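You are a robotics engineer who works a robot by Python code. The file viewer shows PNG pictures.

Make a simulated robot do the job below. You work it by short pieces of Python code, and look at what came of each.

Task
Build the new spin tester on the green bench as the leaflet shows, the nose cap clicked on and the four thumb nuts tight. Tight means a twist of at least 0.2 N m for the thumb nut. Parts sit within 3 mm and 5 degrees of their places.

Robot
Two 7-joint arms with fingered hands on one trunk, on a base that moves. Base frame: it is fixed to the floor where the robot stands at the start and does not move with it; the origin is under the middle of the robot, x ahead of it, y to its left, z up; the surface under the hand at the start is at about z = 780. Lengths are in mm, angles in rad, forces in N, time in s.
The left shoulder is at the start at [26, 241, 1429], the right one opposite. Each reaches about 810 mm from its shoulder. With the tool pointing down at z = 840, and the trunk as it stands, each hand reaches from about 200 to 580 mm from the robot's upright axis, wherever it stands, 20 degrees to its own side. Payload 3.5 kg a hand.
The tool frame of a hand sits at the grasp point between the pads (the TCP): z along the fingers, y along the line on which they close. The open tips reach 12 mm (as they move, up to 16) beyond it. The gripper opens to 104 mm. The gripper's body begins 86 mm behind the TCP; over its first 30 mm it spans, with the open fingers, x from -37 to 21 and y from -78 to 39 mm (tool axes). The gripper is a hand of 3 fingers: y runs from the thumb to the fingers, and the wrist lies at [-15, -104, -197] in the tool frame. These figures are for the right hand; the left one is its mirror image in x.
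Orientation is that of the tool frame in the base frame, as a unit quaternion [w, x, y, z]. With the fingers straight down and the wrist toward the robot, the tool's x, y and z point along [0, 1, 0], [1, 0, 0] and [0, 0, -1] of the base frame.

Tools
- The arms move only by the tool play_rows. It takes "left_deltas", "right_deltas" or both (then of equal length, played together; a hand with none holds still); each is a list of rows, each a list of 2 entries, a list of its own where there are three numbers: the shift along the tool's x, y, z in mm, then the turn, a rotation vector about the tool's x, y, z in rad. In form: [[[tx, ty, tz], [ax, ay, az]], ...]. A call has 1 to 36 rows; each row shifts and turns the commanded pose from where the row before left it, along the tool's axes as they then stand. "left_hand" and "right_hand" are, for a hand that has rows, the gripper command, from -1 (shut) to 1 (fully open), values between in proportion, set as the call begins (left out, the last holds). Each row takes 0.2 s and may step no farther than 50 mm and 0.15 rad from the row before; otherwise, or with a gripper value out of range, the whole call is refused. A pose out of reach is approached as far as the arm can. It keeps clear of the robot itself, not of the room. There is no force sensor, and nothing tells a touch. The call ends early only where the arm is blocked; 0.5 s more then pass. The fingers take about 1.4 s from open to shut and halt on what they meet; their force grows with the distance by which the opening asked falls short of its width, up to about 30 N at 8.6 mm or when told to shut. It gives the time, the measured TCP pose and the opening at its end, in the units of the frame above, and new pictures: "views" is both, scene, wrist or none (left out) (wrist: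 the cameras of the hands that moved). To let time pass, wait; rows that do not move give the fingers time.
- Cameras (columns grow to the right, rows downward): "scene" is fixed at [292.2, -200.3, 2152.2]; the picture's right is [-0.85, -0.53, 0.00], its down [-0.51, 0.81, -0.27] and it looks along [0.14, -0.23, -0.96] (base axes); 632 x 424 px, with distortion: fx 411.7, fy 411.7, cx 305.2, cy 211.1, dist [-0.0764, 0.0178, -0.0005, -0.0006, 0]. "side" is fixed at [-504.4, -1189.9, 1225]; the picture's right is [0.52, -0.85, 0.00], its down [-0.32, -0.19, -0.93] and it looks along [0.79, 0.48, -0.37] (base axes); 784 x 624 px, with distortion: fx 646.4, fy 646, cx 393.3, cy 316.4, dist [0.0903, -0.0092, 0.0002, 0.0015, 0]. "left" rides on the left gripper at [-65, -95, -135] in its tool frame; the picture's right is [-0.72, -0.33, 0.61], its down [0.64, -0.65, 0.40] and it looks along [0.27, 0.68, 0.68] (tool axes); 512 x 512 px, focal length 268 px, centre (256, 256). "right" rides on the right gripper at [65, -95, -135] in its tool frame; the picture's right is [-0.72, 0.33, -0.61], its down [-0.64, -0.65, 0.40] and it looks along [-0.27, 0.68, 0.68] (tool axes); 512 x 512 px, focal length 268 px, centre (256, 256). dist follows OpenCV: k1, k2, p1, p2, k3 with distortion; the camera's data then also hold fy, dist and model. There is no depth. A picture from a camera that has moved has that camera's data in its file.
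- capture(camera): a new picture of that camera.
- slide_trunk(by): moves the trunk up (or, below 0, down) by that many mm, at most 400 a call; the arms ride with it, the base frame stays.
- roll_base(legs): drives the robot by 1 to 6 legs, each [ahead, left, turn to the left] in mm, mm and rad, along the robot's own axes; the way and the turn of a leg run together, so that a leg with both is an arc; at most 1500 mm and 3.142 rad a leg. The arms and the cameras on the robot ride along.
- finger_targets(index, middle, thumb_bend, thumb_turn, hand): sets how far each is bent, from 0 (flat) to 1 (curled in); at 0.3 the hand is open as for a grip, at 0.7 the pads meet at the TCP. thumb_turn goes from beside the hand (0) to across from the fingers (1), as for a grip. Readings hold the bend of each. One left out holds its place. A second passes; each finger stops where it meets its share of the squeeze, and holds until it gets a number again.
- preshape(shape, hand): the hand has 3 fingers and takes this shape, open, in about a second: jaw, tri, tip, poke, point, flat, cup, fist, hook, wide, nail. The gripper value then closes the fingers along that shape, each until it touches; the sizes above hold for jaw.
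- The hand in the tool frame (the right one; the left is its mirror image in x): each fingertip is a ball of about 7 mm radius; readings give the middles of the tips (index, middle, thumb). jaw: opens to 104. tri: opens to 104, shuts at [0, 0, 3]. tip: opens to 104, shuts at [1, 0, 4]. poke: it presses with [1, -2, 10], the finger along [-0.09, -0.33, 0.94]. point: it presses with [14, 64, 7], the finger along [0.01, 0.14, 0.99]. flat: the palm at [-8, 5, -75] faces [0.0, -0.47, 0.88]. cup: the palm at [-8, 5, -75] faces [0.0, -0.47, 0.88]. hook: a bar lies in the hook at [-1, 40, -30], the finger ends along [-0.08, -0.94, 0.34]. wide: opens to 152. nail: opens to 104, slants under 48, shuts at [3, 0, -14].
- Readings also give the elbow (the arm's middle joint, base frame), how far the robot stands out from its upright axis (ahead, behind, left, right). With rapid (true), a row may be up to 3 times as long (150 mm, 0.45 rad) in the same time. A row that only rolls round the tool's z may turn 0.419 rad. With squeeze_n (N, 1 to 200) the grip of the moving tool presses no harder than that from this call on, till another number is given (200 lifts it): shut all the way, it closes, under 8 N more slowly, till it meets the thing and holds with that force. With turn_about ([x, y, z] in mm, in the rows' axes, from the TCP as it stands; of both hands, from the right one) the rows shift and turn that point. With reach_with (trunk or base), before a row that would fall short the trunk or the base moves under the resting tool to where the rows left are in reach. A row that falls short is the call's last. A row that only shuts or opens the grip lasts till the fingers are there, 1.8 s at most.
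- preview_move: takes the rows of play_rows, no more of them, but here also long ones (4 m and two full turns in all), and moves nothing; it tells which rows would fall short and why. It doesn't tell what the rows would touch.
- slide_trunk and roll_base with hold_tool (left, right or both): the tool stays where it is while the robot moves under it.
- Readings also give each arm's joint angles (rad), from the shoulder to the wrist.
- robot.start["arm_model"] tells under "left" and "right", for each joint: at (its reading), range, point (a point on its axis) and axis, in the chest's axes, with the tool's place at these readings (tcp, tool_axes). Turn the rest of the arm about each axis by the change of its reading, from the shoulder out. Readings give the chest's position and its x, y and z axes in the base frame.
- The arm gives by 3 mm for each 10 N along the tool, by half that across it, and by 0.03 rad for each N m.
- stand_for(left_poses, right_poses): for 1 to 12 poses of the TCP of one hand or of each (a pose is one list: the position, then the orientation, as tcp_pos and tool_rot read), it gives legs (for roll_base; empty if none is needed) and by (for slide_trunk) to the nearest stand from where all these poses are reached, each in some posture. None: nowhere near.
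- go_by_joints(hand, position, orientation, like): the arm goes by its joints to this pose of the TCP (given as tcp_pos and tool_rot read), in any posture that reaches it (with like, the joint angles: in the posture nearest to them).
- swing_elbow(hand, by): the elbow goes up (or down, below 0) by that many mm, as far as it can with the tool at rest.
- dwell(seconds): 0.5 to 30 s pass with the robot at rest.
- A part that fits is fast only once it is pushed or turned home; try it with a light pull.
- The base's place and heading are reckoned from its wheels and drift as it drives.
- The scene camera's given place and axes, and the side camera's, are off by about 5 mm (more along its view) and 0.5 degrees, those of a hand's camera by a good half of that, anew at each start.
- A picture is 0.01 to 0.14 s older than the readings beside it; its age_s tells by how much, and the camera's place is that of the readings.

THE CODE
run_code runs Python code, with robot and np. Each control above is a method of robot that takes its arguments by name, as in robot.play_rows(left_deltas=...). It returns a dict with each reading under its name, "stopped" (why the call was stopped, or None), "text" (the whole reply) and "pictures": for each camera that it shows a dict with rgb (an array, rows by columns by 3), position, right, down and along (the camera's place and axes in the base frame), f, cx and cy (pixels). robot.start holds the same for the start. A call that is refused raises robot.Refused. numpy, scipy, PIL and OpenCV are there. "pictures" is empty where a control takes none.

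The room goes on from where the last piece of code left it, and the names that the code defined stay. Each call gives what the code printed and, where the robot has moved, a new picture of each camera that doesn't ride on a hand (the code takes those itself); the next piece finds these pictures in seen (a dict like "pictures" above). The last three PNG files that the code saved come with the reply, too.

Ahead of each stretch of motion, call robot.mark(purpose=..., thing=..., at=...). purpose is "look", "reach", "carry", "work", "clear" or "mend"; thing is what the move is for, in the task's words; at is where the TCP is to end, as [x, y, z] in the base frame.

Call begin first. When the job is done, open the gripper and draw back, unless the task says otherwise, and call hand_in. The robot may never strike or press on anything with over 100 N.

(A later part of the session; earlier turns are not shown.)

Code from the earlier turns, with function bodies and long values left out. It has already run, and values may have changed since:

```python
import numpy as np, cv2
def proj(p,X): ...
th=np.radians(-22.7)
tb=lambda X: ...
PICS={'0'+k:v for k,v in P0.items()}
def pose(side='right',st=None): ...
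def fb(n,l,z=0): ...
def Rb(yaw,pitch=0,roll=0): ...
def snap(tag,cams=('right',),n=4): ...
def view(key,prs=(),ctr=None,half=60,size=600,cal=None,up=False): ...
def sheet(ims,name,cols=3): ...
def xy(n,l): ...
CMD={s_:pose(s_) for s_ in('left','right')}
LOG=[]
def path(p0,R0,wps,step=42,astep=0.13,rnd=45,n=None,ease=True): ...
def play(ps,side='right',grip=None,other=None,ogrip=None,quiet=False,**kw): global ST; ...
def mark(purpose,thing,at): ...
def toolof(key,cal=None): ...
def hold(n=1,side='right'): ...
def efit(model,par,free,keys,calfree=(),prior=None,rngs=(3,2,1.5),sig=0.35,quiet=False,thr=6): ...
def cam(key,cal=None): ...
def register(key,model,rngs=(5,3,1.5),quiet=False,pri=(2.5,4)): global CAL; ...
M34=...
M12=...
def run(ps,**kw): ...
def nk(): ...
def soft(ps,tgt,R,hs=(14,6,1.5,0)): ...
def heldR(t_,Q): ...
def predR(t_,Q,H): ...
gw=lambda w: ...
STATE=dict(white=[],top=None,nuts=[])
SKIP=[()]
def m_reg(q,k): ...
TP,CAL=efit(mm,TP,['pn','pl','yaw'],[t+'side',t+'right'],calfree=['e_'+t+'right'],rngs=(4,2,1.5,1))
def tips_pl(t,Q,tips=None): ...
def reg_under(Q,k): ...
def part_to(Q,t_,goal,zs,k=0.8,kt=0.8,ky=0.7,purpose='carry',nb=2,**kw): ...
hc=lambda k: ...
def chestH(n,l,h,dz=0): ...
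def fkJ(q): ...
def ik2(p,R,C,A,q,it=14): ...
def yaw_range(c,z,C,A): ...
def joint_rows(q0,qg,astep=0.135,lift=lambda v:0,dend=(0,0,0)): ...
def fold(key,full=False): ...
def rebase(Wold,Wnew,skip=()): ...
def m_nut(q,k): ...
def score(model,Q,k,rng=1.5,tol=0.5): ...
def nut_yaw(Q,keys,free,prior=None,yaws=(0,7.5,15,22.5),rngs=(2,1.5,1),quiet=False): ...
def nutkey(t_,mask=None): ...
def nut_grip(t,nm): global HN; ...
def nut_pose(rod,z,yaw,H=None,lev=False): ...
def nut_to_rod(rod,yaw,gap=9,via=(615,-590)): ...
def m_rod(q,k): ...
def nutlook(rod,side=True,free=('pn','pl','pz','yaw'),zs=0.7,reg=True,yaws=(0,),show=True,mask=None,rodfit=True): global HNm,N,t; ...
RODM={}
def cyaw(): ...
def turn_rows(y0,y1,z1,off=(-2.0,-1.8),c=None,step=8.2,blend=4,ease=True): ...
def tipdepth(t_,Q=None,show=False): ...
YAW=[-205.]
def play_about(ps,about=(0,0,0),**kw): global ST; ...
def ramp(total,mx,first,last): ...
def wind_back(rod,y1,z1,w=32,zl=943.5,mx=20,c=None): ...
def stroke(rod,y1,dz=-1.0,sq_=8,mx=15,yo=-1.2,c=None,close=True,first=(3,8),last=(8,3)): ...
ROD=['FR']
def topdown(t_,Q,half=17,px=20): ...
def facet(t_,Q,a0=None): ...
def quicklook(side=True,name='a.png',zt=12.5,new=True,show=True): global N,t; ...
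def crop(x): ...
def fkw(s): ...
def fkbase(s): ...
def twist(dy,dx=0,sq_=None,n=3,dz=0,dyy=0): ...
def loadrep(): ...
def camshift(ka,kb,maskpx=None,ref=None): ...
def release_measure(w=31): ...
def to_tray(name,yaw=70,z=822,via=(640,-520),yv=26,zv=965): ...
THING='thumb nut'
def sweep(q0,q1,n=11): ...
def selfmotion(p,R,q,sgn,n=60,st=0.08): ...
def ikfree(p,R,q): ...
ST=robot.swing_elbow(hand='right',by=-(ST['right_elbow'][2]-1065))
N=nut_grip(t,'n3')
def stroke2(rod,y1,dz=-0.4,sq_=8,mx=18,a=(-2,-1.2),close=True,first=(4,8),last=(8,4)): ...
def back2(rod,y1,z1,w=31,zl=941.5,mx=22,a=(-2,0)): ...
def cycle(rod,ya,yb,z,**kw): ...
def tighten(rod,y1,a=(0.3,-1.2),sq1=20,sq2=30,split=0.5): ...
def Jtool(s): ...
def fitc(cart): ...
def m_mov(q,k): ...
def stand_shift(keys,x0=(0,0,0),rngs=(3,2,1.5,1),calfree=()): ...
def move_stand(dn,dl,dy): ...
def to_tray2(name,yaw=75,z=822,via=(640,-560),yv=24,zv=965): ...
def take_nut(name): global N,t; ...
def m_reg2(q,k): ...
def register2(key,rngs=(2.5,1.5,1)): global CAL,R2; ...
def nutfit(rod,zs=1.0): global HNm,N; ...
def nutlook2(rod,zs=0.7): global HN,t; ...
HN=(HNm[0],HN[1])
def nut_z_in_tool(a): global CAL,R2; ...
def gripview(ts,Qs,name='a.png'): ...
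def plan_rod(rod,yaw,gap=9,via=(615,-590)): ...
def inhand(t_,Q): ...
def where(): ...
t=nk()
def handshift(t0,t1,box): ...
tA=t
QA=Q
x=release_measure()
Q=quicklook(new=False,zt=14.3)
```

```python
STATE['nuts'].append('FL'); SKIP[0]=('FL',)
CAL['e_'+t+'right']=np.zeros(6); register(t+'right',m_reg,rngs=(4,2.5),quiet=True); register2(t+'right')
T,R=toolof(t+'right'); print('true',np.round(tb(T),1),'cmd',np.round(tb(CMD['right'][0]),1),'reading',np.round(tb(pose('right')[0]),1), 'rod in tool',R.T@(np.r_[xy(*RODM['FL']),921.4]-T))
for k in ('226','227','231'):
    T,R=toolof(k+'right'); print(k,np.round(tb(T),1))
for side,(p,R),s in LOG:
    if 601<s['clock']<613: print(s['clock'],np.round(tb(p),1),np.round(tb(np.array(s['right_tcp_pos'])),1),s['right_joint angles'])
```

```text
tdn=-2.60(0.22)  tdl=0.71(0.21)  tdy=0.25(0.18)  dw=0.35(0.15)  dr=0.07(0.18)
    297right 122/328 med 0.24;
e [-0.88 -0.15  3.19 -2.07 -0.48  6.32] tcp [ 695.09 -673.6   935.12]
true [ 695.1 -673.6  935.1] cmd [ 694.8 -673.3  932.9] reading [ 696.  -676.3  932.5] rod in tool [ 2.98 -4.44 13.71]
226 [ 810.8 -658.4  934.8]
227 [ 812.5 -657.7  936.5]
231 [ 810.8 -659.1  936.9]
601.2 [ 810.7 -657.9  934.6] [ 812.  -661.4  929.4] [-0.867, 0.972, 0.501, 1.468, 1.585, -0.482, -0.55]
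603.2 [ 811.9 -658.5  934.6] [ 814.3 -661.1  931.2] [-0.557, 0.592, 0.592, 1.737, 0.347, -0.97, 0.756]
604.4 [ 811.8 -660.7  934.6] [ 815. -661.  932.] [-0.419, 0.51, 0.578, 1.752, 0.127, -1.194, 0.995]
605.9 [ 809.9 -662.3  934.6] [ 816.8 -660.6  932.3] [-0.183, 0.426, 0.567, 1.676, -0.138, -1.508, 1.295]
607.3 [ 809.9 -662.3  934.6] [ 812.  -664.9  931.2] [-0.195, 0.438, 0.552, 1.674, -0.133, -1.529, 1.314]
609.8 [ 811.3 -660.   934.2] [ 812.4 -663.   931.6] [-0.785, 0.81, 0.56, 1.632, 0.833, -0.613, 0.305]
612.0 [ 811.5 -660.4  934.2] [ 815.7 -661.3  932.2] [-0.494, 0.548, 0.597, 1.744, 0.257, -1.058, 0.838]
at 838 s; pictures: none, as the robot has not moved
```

```python
ROD[0]='BL'; SKIP[0]=('BL',)
def over_nut(rod,yaw,z=947,a=(-2,-1)):
    p0,R0=CMD['right']; R=Rb(yaw); tgt=np.r_[xy(*RODM[rod]),z]-R@np.array([a[0],a[1],0.]); y0=YAW[0]
    w=[(np.r_[p0[:2],958],Rb(y0)),(np.r_[(p0+tgt)[:2]/2,964],Rb((y0+yaw)/2)),(np.r_[tgt[:2],956],R)]
    ps=[(p0+[0,0,6],R0)]+soft(path(p0+[0,0,6],R0,w,step=30,astep=0.14,rnd=8),tgt,R,(3,0))
    return ps,tgt
ps,tgt=over_nut('BL',12)
for p,R in ps: print(np.round(tb(p)),round(np.degrees(np.arctan2(R[1,1],R[0,1])-th)),end='; ')
mark('reach',THING,tgt); run(ps,grip=gw(33)); YAW[0]=12
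def where2():
    global t,Q
    t=nk(); snap(t,('right','side'),4); PICS[t+'right']['mask']=M34|M12
    CAL['e_'+t+'right']=np.zeros(6); register(t+'right',m_reg,rngs=(4,2.5),quiet=True); register2(t+'right'); T,R=toolof(t+'right')
    c=R.T@(np.r_[xy(*RODM[ROD[0]]),921.4]-T); print('by model',np.round(c,1),'reading z',pose('right')[0][2])
    Q=predR(t,N,(c,HN[1])); k=nutkey(t); Q=dict(Q,tn=0,tl=0); Q,_=efit(m_nut,Q,['pn','pl'],[k],rngs=(5,3,2),quiet=True,thr=2.5); h,d,Q=tipdepth(t,Q); f=facet(t,Q); c=heldR(t,Q)[0]
    print('nut in tool',np.round(c,2),'facet',f)
    sheet([view(k,m_nut(Q,k),ctr=(242,312),half=45,size=600),cv2.resize(topdown(t,Q),(600,600)),view(t+'side',(),ctr=tuple(proj(cam(t+'side'),fb(*RODM[ROD[0]],930))[0]),half=25,size=600)],'a.png',3); return c
c=where2()
```

```text
[ 695. -673.  939.] 21; [ 695. -673.  951.] 21; [ 714. -671.  960.] 20; [ 737. -668.  962.] 18; [ 761. -666.  963.] 16; [ 784. -663.  960.] 14; [ 801. -661.  957.] 13; [ 810. -660.  956.] 12; [ 810. -660.  950.] 12; [ 810. -660.  947.] 12; right t=840.3 at [ 811.5  -661.91  944.3 ] yaw 11.4 meas-cmd [ 1.87 -1.99 -2.7 ] rot [  2.79   5.32 -10.19] w=32.7 q=[-0.452, 0.45, 0.796, 1.726, 0.583, -1.011, 0.11] chest z 1386.3 stopped=None
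tdn=-1.02(0.20)  tdl=1.39(0.21)  tdy=0.20(0.18)  dw=0.34(0.13)  dr=0.04(0.10)
    298right 104/328 med 0.15;
e [-1.03 -1.27  2.83 -1.42 -0.4   4.93] tcp [ 810.94 -658.74  947.09]
by model [-2.8 -2.4 25.7] reading z 944.3
nut in tool [-3.15 -2.21 25.71] facet (np.float64(29.0), np.float64(0.65), np.float64(1.18), np.int64(127))
at 840 s; pictures: scene, side, a.png
```

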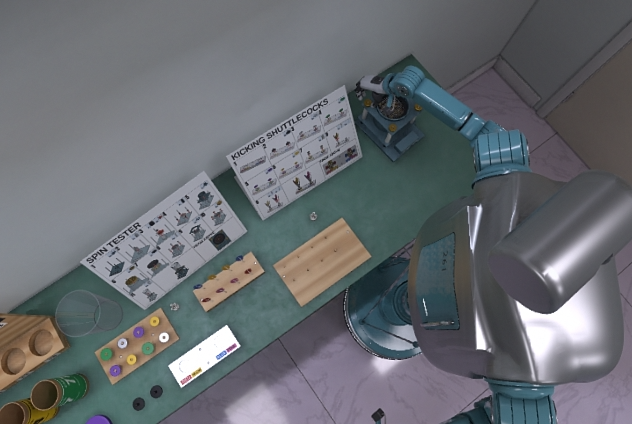

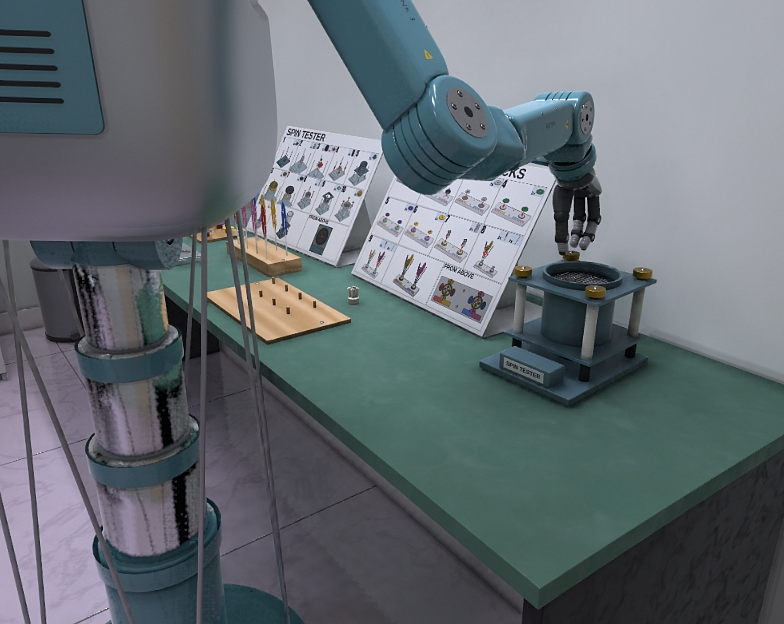

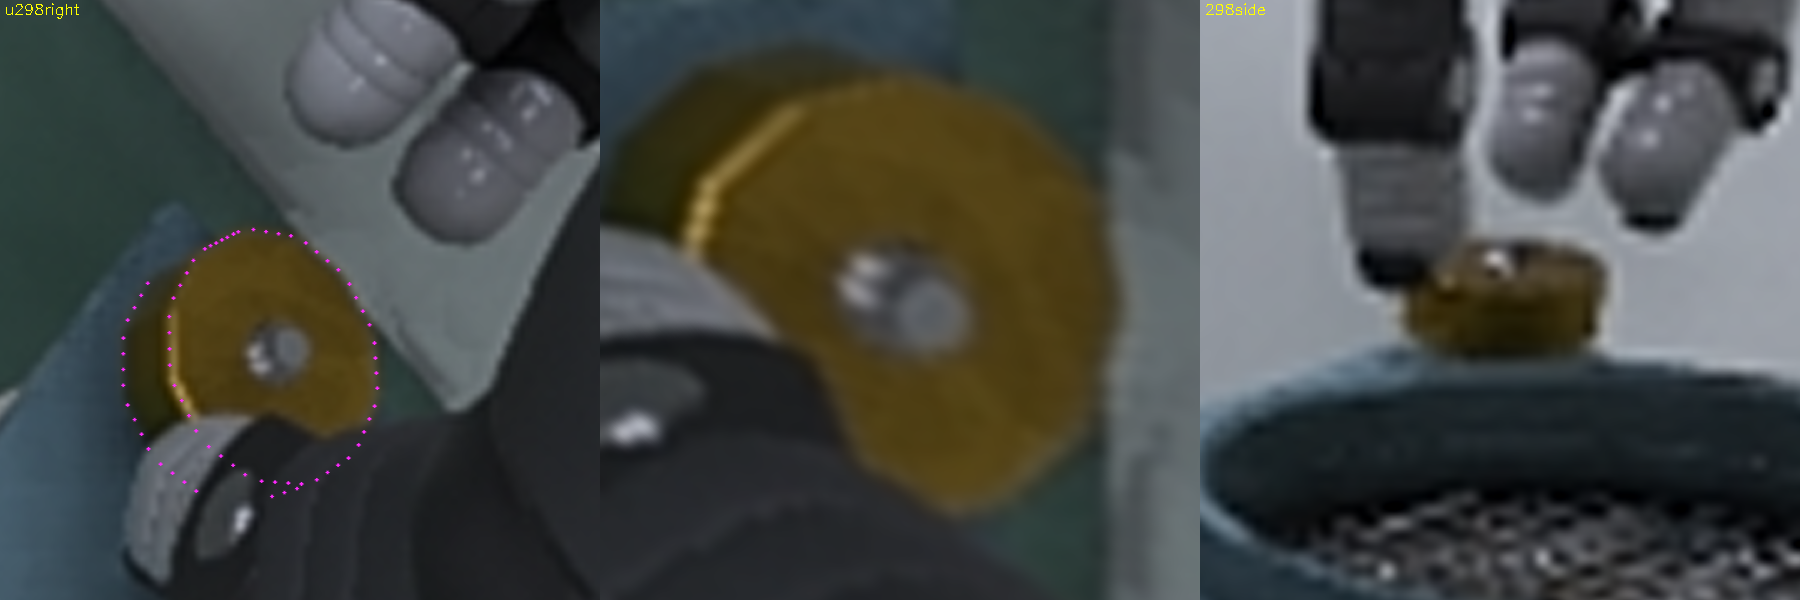

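```python
p0,R0=CMD['right']; d=R0@np.array([-2.0,-1.1,0])
ps=[(p0+d*0.8+[0,0,-3],R0),(p0+d+[0,0,-8],R0),(p0+d+[0,0,-11.3],R0)]
mark('reach',THING,ps[-1][0]); run(ps,grip=gw(30),quiet=True); loadrep(); c=where2()
```

```text
841.4 fk-cmd (tool) [-2.9 -0.1  1.5] [6. 4. 9.] tcp-cmd [-3.7  0.1  1. ] [ 5.  4. 10.] [[6.0, 22.9, 4.4], [-10.4, 21.8, 4.6], [0.6, -22.2, 3.3]] [0.58, 0.58, 0.6, 1.0]
tdn=-0.97(0.22)  tdl=1.45(0.23)  tdy=0.08(0.18)  dw=0.36(0.13)  dr=0.05(0.11)
    299right 108/328 med 0.13;
e [-0.95 -0.98  3.05 -1.33 -1.31  5.13] tcp [ 809.12 -661.98  937.08]
by model [-0.1  0.  15.7] reading z 934.7
nut in tool [-0.51  0.28 15.68] facet (np.float64(28.0), np.float64(1.12), np.float64(1.61), np.int64(165))
at 841 s; pictures: scene, side, a.png
```

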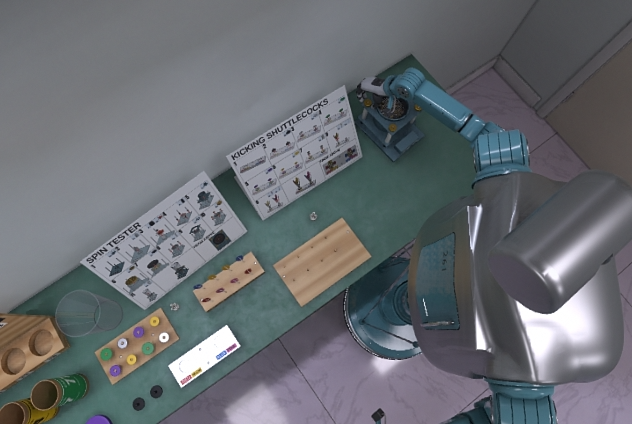

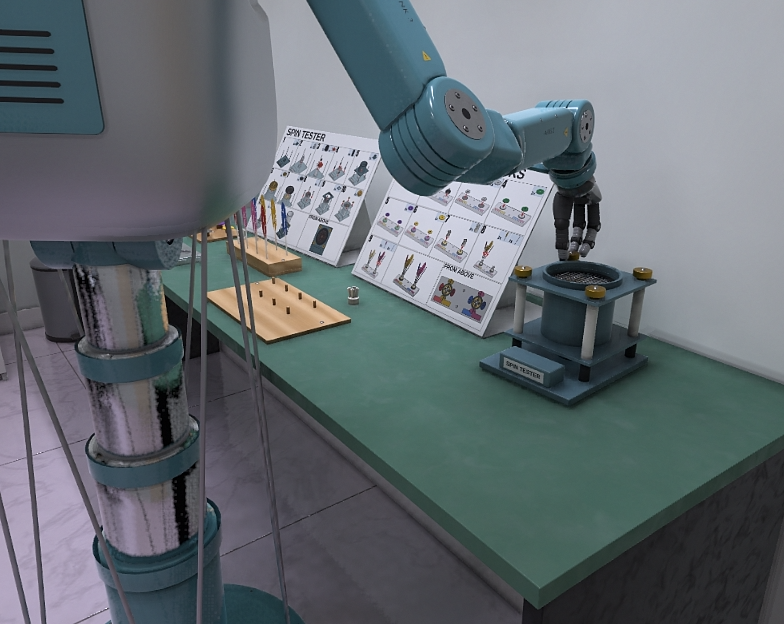

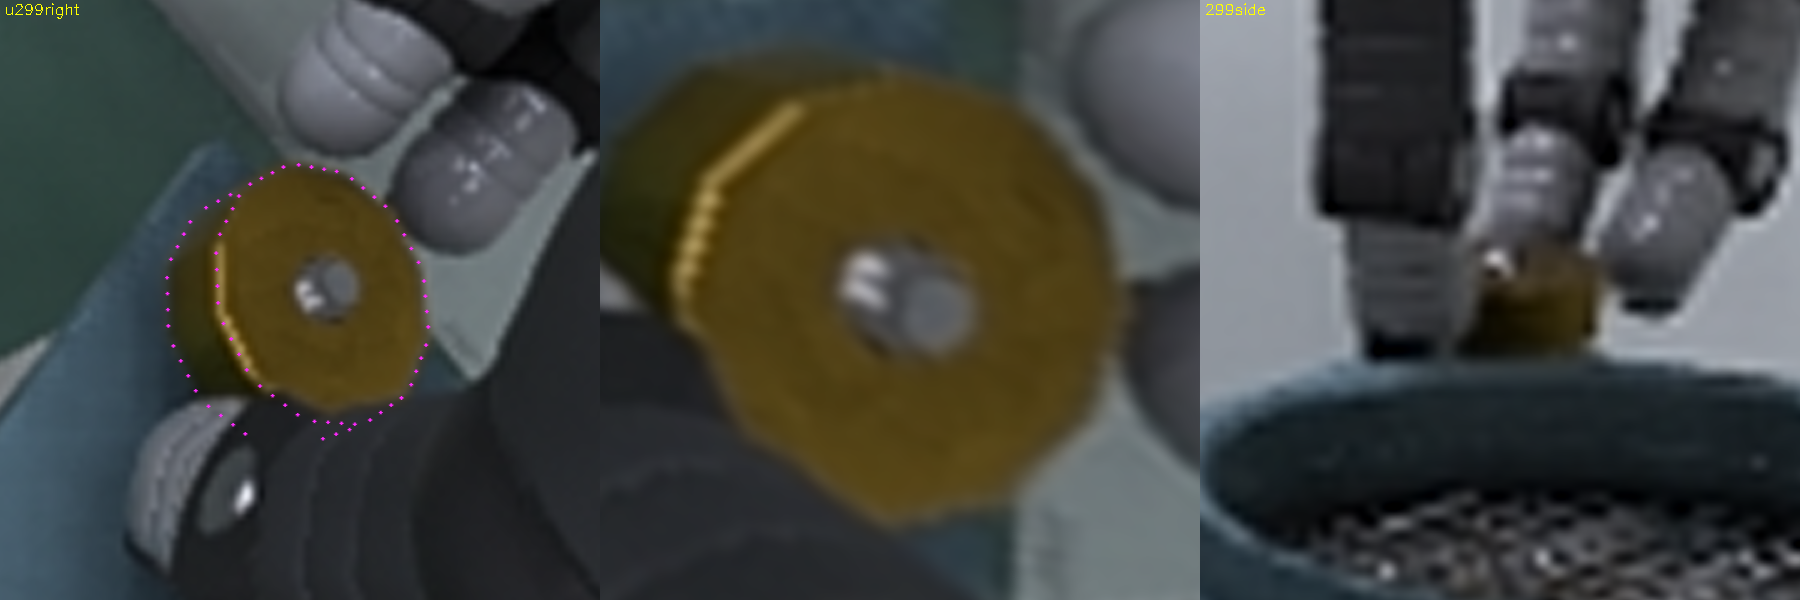

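```python
tA,QA=t,Q
p0,R0=CMD['right']; d=R0@np.array([1.0,1.0,0])
ps=[(p0+d+[0,0,-1.6],R0)]
mark('work',THING,ps[-1][0]); run(ps,quiet=True); play(hold(1),grip=-1,squeeze_n=8,quiet=True); loadrep()
f=np.array(ST['right_fingertips']); gap=f[:2,1].mean()-f[2,1]; print('gap',gap)
if gap>30:
    twist(-14,sq_=16,n=3)
c=where2(); gripview([tA,t],[QA,Q],'b.png')
```

```text
843.0 fk-cmd (tool) [-3.2 -0.2  1.8] [5. 3. 9.] tcp-cmd [-2.6  0.1  2.1] [ 5.  4. 10.] [[7.8, 14.9, 4.2], [-10.6, 16.3, 4.4], [0.9, -17.5, 2.6]] [0.64, 0.63, 0.63, 1.0]
gap 33.1
844.0 fk-cmd (tool) [-1.   0.9  1.9] [3. 5. 8.] tcp-cmd [-3.4 -0.2  1.8] [5. 3. 8.] [[7.3, 12.7, 2.9], [-10.7, 15.4, 4.3], [-2.8, -17.2, 3.3]] [0.66, 0.64, 0.63, 1.0]
tdn=-1.04(0.30)  tdl=1.90(0.27)  tdy=0.01(0.22)  dw=0.68(0.15)  dr=-0.20(0.14)
    300right 105/328 med 0.15;
e [-1.16 -1.39  1.39 -1.21 -0.49  4.  ] tcp [ 810.04 -659.53  934.99]
by model [-2.6 -0.8 13.6] reading z 932.3
nut in tool [-2.9  -0.   13.59] facet (np.float64(29.0), np.float64(0.75), np.float64(1.31), np.int64(114))
at 844 s; pictures: scene, side, a.png, b.png
```

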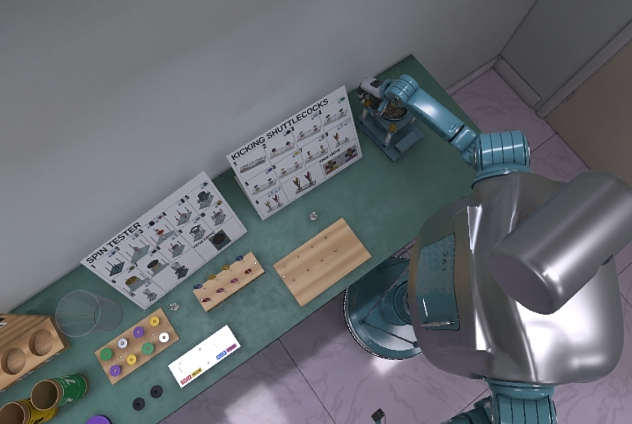

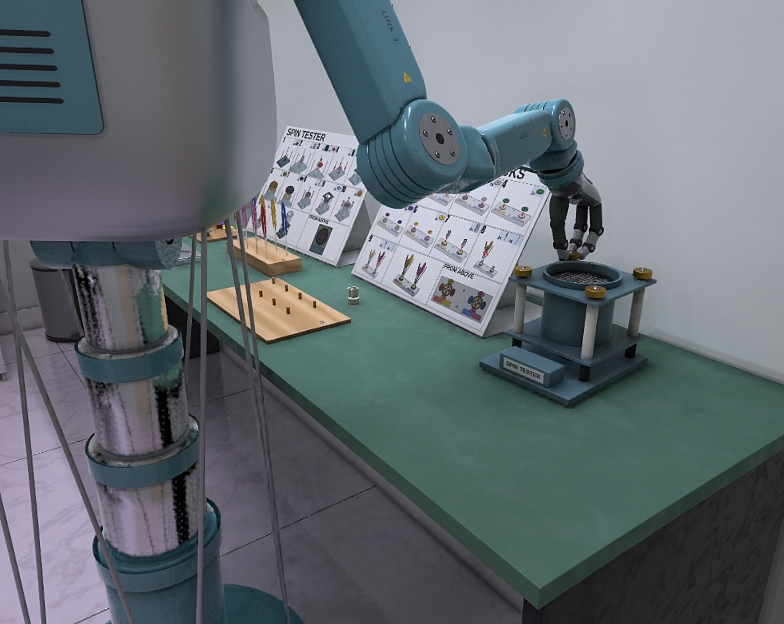

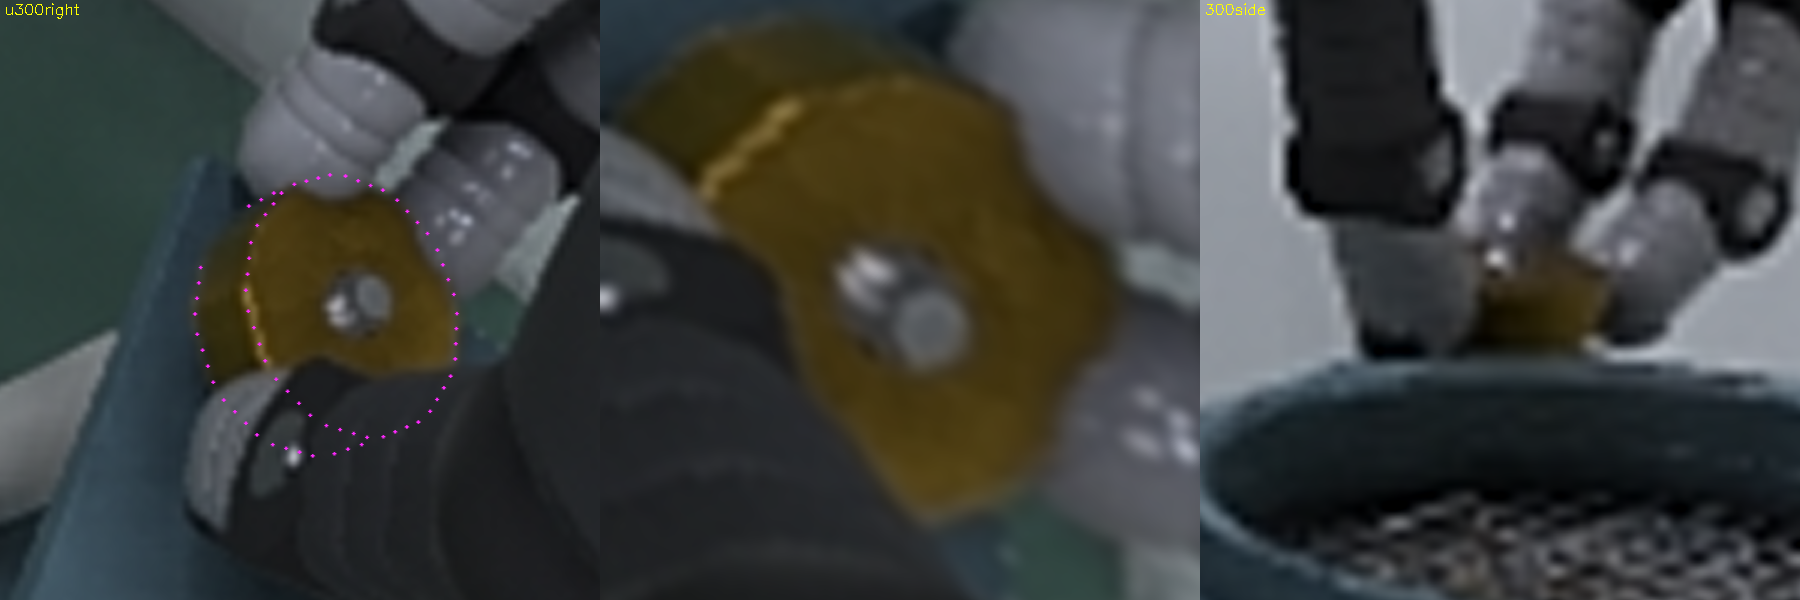

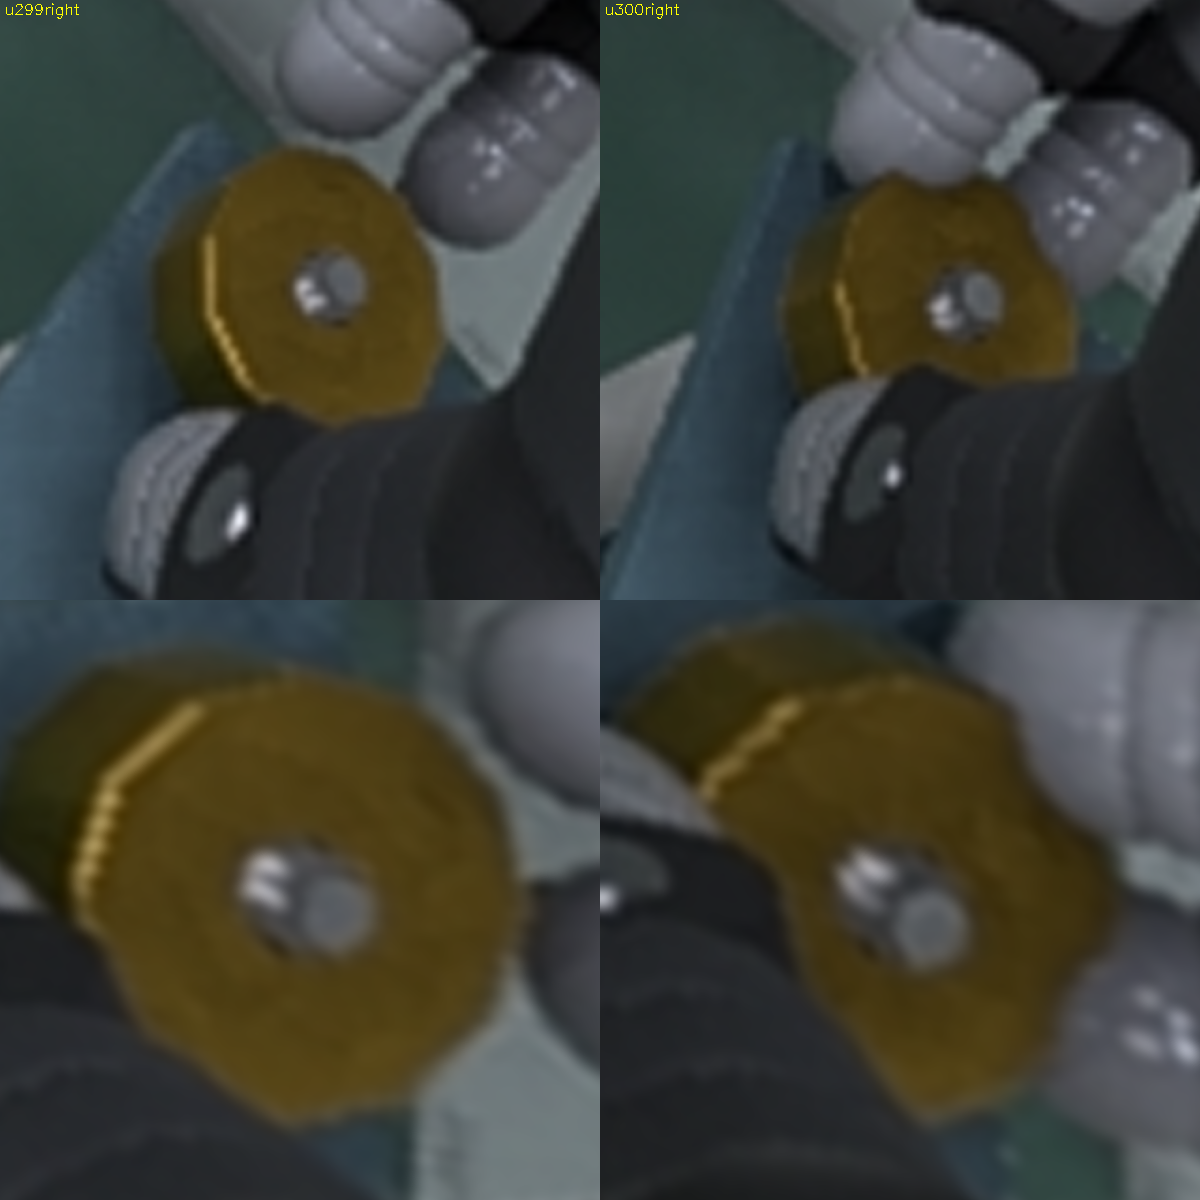

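```python
tA,QA=t,Q
twist(-16,dx=-2.0,dz=0.4,sq_=22,n=3)
c=where2(); gripview([tA,t],[QA,Q],'a.png')
```

```text
845.0 fk-cmd (tool) [-0.2  2.2  1.6] [5. 8. 4.] tcp-cmd [1.  0.7 1.8] [4. 6. 3.] [[6.9, 13.1, 4.5], [-10.7, 15.4, 4.3], [-4.7, -17.1, 3.0]] [0.66, 0.64, 0.63, 1.0]
tdn=-0.25(0.42)  tdl=2.46(0.33)  tdy=0.10(0.27)  dw=0.65(0.19)  dr=-0.25(0.14)
    301right 82/328 med 0.17;
e [-0.86 -0.69  2.01 -1.59  2.57  0.99] tcp [ 810.71 -659.62  935.7 ]
by model [-3.  -0.8 14.3] reading z 932.7
nut in tool [-3.34  0.19 14.27] facet (np.float64(18.0), np.float64(0.76), np.float64(1.29), np.int64(122))
at 845 s; pictures: scene, side, a.png
```

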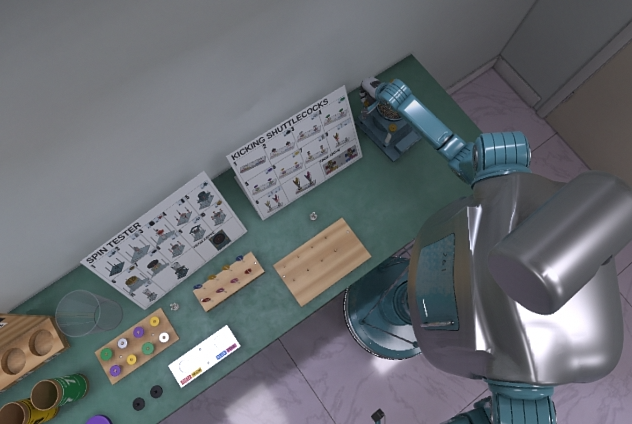

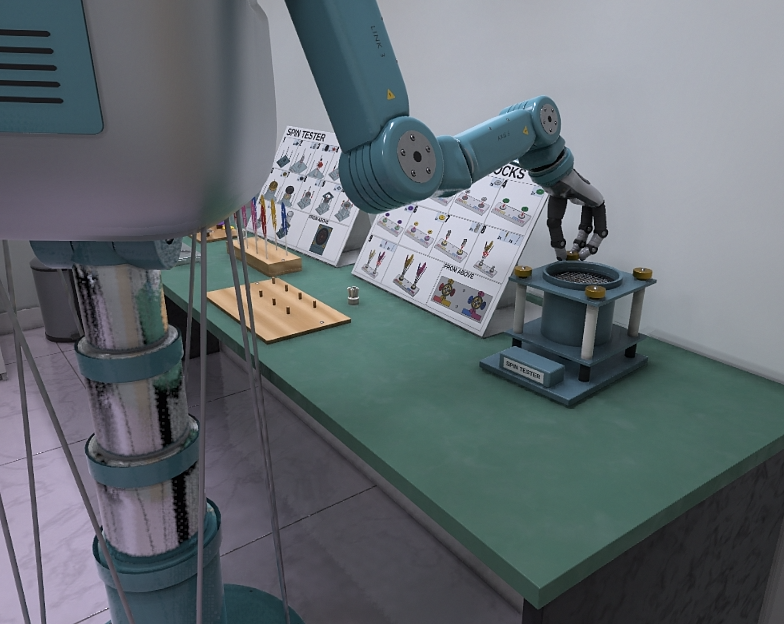

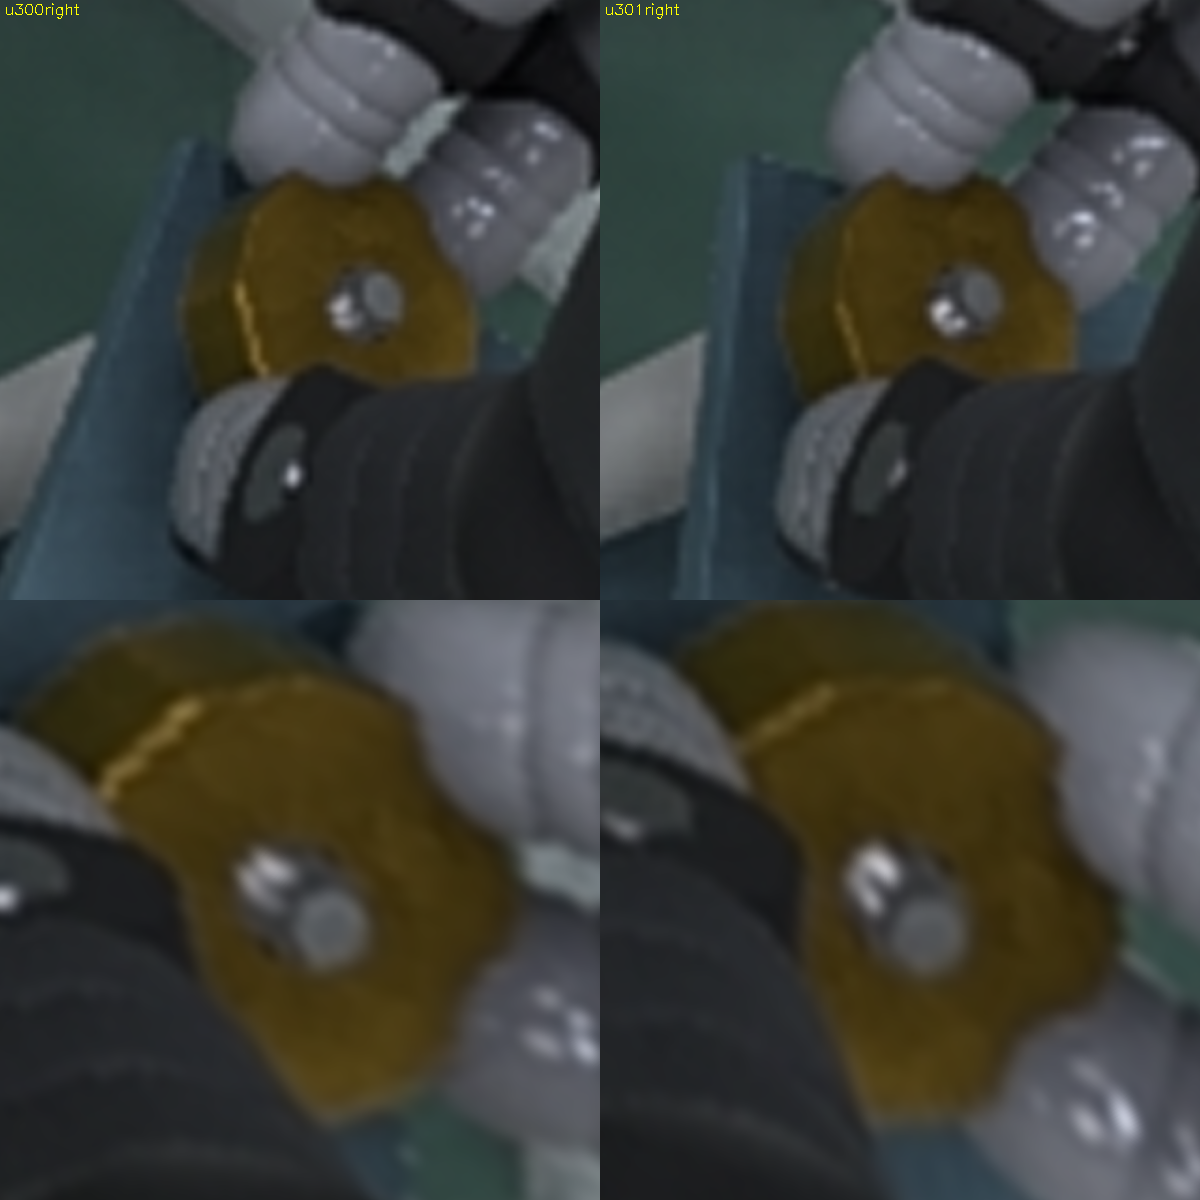

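```python
tA,QA=t,Q
twist(-15,dx=-1.6,sq_=24,n=3)
c=where2(); gripview([tA,t],[QA,Q],'a.png')
```

```text
846.1 fk-cmd (tool) [-1.9  2.3  0.9] [3. 7. 3.] tcp-cmd [-2.2  3.4  2.4] [3. 5. 4.] [[5.4, 14.7, 4.2], [-10.2, 12.1, 3.1], [-0.4, -16.9, 3.4]] [0.64, 0.67, 0.63, 1.0]
tdn=-0.27(0.24)  tdl=2.56(0.20)  tdy=0.44(0.22)  dw=0.49(0.15)  dr=-0.16(0.11)
    302right 114/328 med 0.24;
e [-0.49 -0.94  2.21  1.45  3.28  6.06] tcp [ 808.94 -665.02  935.23]
by model [ 2.5 -1.4 13.8] reading z 932.1
nut in tool [ 2.01 -1.36 13.85] facet (np.float64(8.5), np.float64(1.01), np.float64(1.38), np.int64(115))
at 846 s; pictures: scene, side, a.png
```

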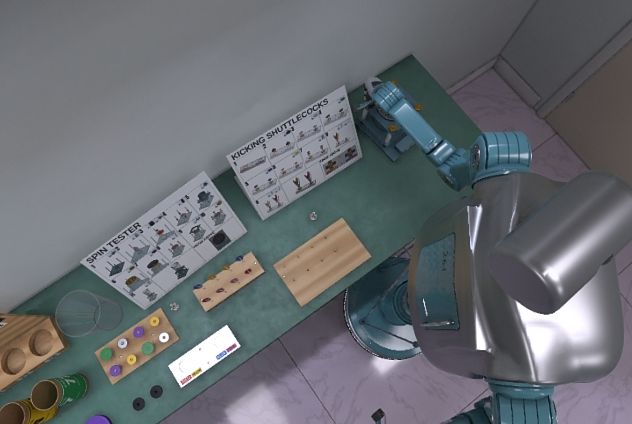

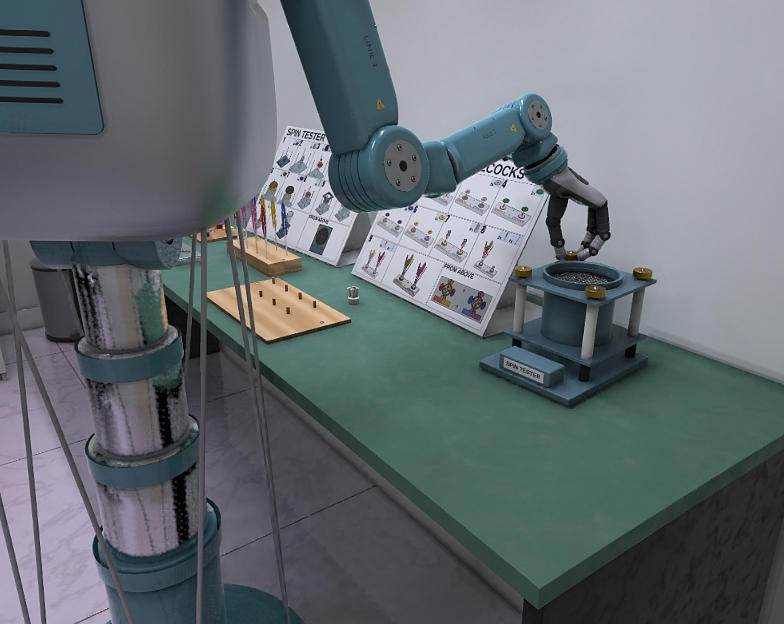

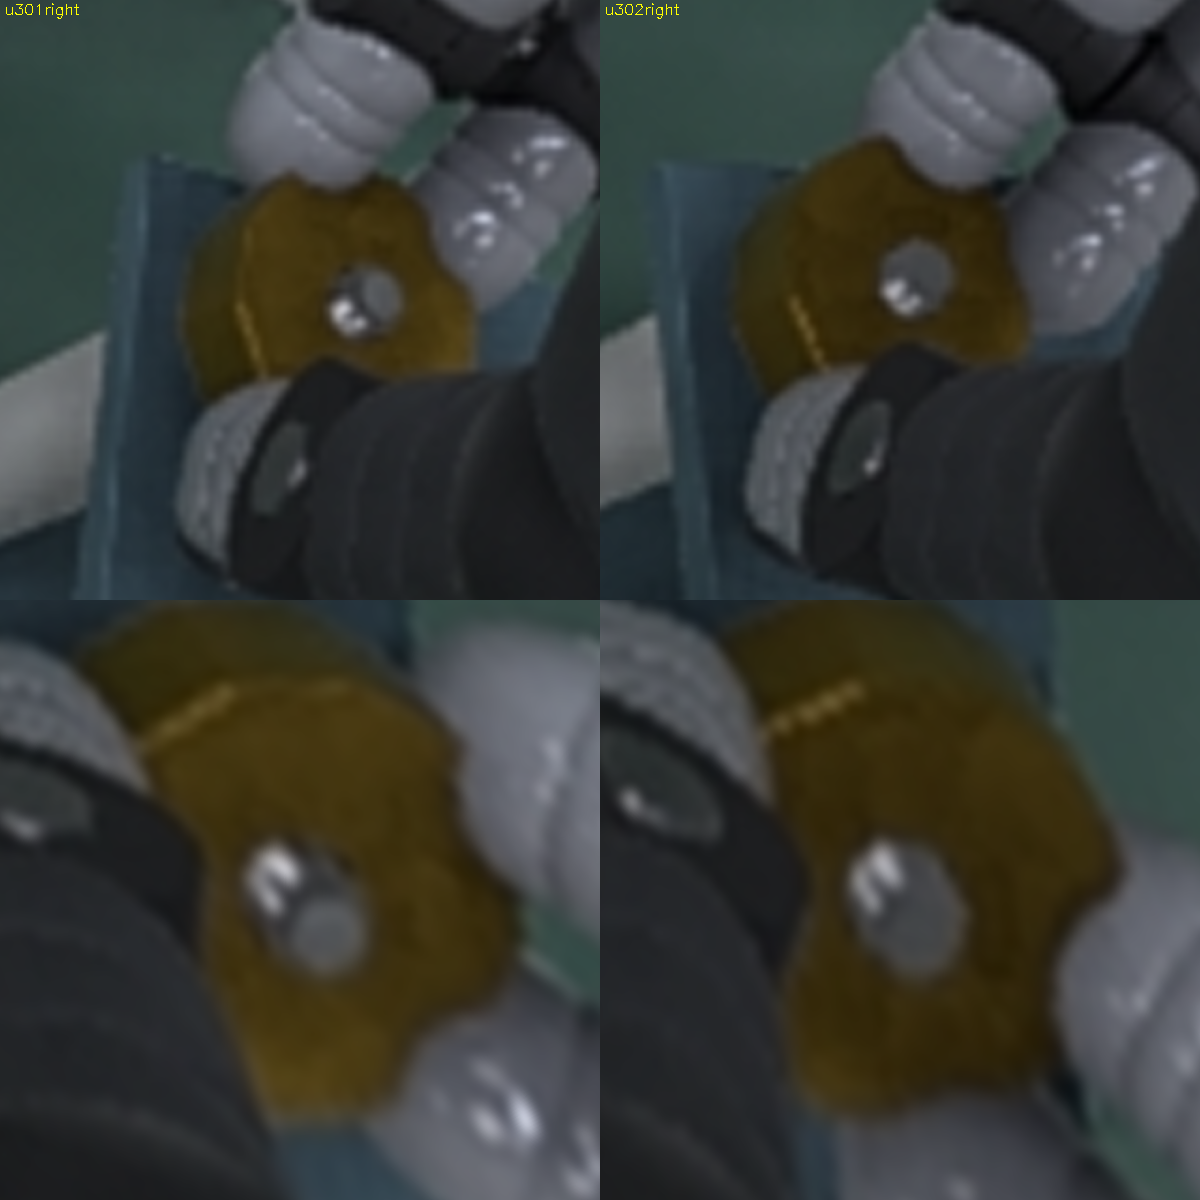

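```python
tA,QA=t,Q
twist(-16,dx=0.6,dz=0.3,n=3)
c=where2(); gripview([tA,t],[QA,Q],'a.png'); print(stand_shift([t+'side']))
```

```text
847.2 fk-cmd (tool) [-6.8  1.   3.7] [ 5. -2. 10.] tcp-cmd [-7.1  1.8  2.5] [ 7. -3.  8.] [[1.9, 15.6, 3.5], [-11.0, 7.9, 1.0], [-0.1, -16.0, 2.2]] [0.64, 0.71, 0.63, 1.0]
tdn=-0.15(0.17)  tdl=2.79(0.18)  tdy=0.43(0.16)  dw=0.50(0.14)  dr=-0.09(0.13)
    303right 135/328 med 0.21;
e [-1.11 -0.52  2.18  1.83  3.8   5.75] tcp [ 804.45 -667.59  935.07]
by model [ 7.2 -1.  13.6] reading z 932.3
nut in tool [ 7.08 -0.75 13.64] facet (np.float64(8.5), np.float64(1.14), np.float64(1.53), np.int64(148))
dn=-0.14(0.18)  dl=0.64(0.15)  dy=0.13(0.11)
    303side 309/328 med 0.24;
{'dn': np.float64(-0.14328234238650495), 'dl': np.float64(0.6442954202978854), 'dy': np.float64(0.12592916758549522)}
at 847 s; pictures: scene, side, a.png
```

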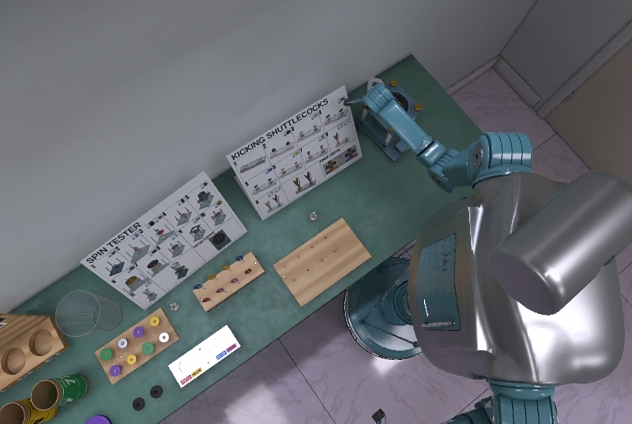

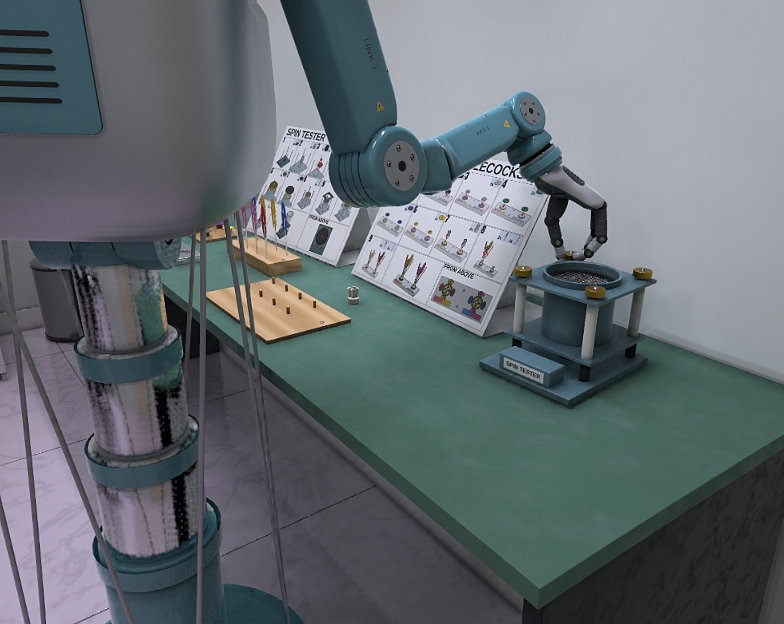

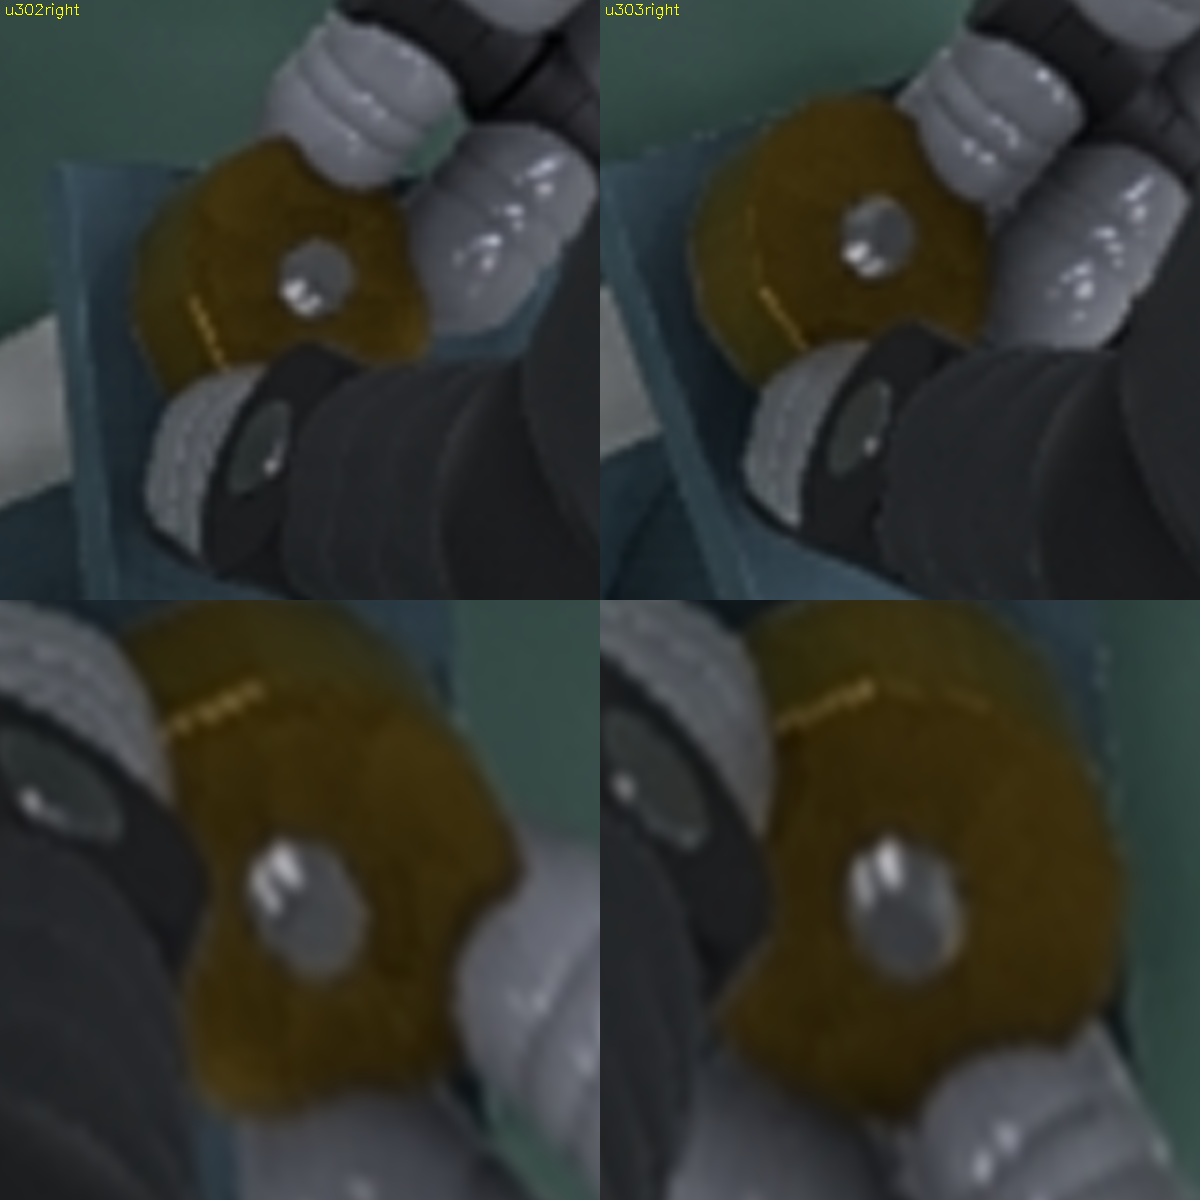

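```python
mark('work',THING,CMD['right'][0]); play(hold(1),grip=gw(30),quiet=True); loadrep(); c=where2(); print(np.round(tb(CMD['right'][0]),1))
for side,(p,R),s in LOG[-8:]: print(s['clock'],np.round(tb(p),1),np.round(tb(np.array(s['right_tcp_pos'])),1))
```

```text
848.8 fk-cmd (tool) [-2.3  3.9  2.3] [ 3.  1. 11.] tcp-cmd [-1.6  3.1  0.7] [ 4.  1. 10.] [[6.9, 21.8, 3.9], [-10.9, 21.8, 3.6], [0.1, -23.0, 3.3]] [0.59, 0.58, 0.57, 1.0]
tdn=0.01(0.17)  tdl=2.67(0.18)  tdy=0.40(0.18)  dw=0.61(0.14)  dr=0.01(0.13)
    304right 130/328 med 0.17;
e [-1.19 -0.18  1.95  2.39  1.76  4.91] tcp [ 809.38 -665.98  935.12]
by model [ 2.4 -3.  13.7] reading z 934.1
nut in tool [ 2.12 -2.61 13.73] facet (np.float64(8.0), np.float64(0.53), np.float64(1.28), np.int64(163))
[ 810.2 -665.6  934.8]
841.4 [ 809.  -662.1  935.7] [ 809.8 -665.7  934.7]
841.9 [ 809.7 -660.9  934.1] [ 810.7 -663.3  932.2]
843.0 [ 809.7 -660.9  934.1] [ 810.3 -663.5  932. ]
844.0 [ 810.3 -661.2  934.1] [ 809.9 -664.5  932.3]
845.0 [ 810.1 -663.5  934.5] [ 811.1 -662.7  932.7]
846.1 [ 809.6 -665.3  934.5] [ 811.2 -669.1  932.1]
847.2 [ 810.2 -665.6  934.8] [ 806.  -671.6  932.3]
848.8 [ 810.2 -665.6  934.8] [ 811.  -669.   934.1]
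at 849 s; pictures: scene, side, a.png
```

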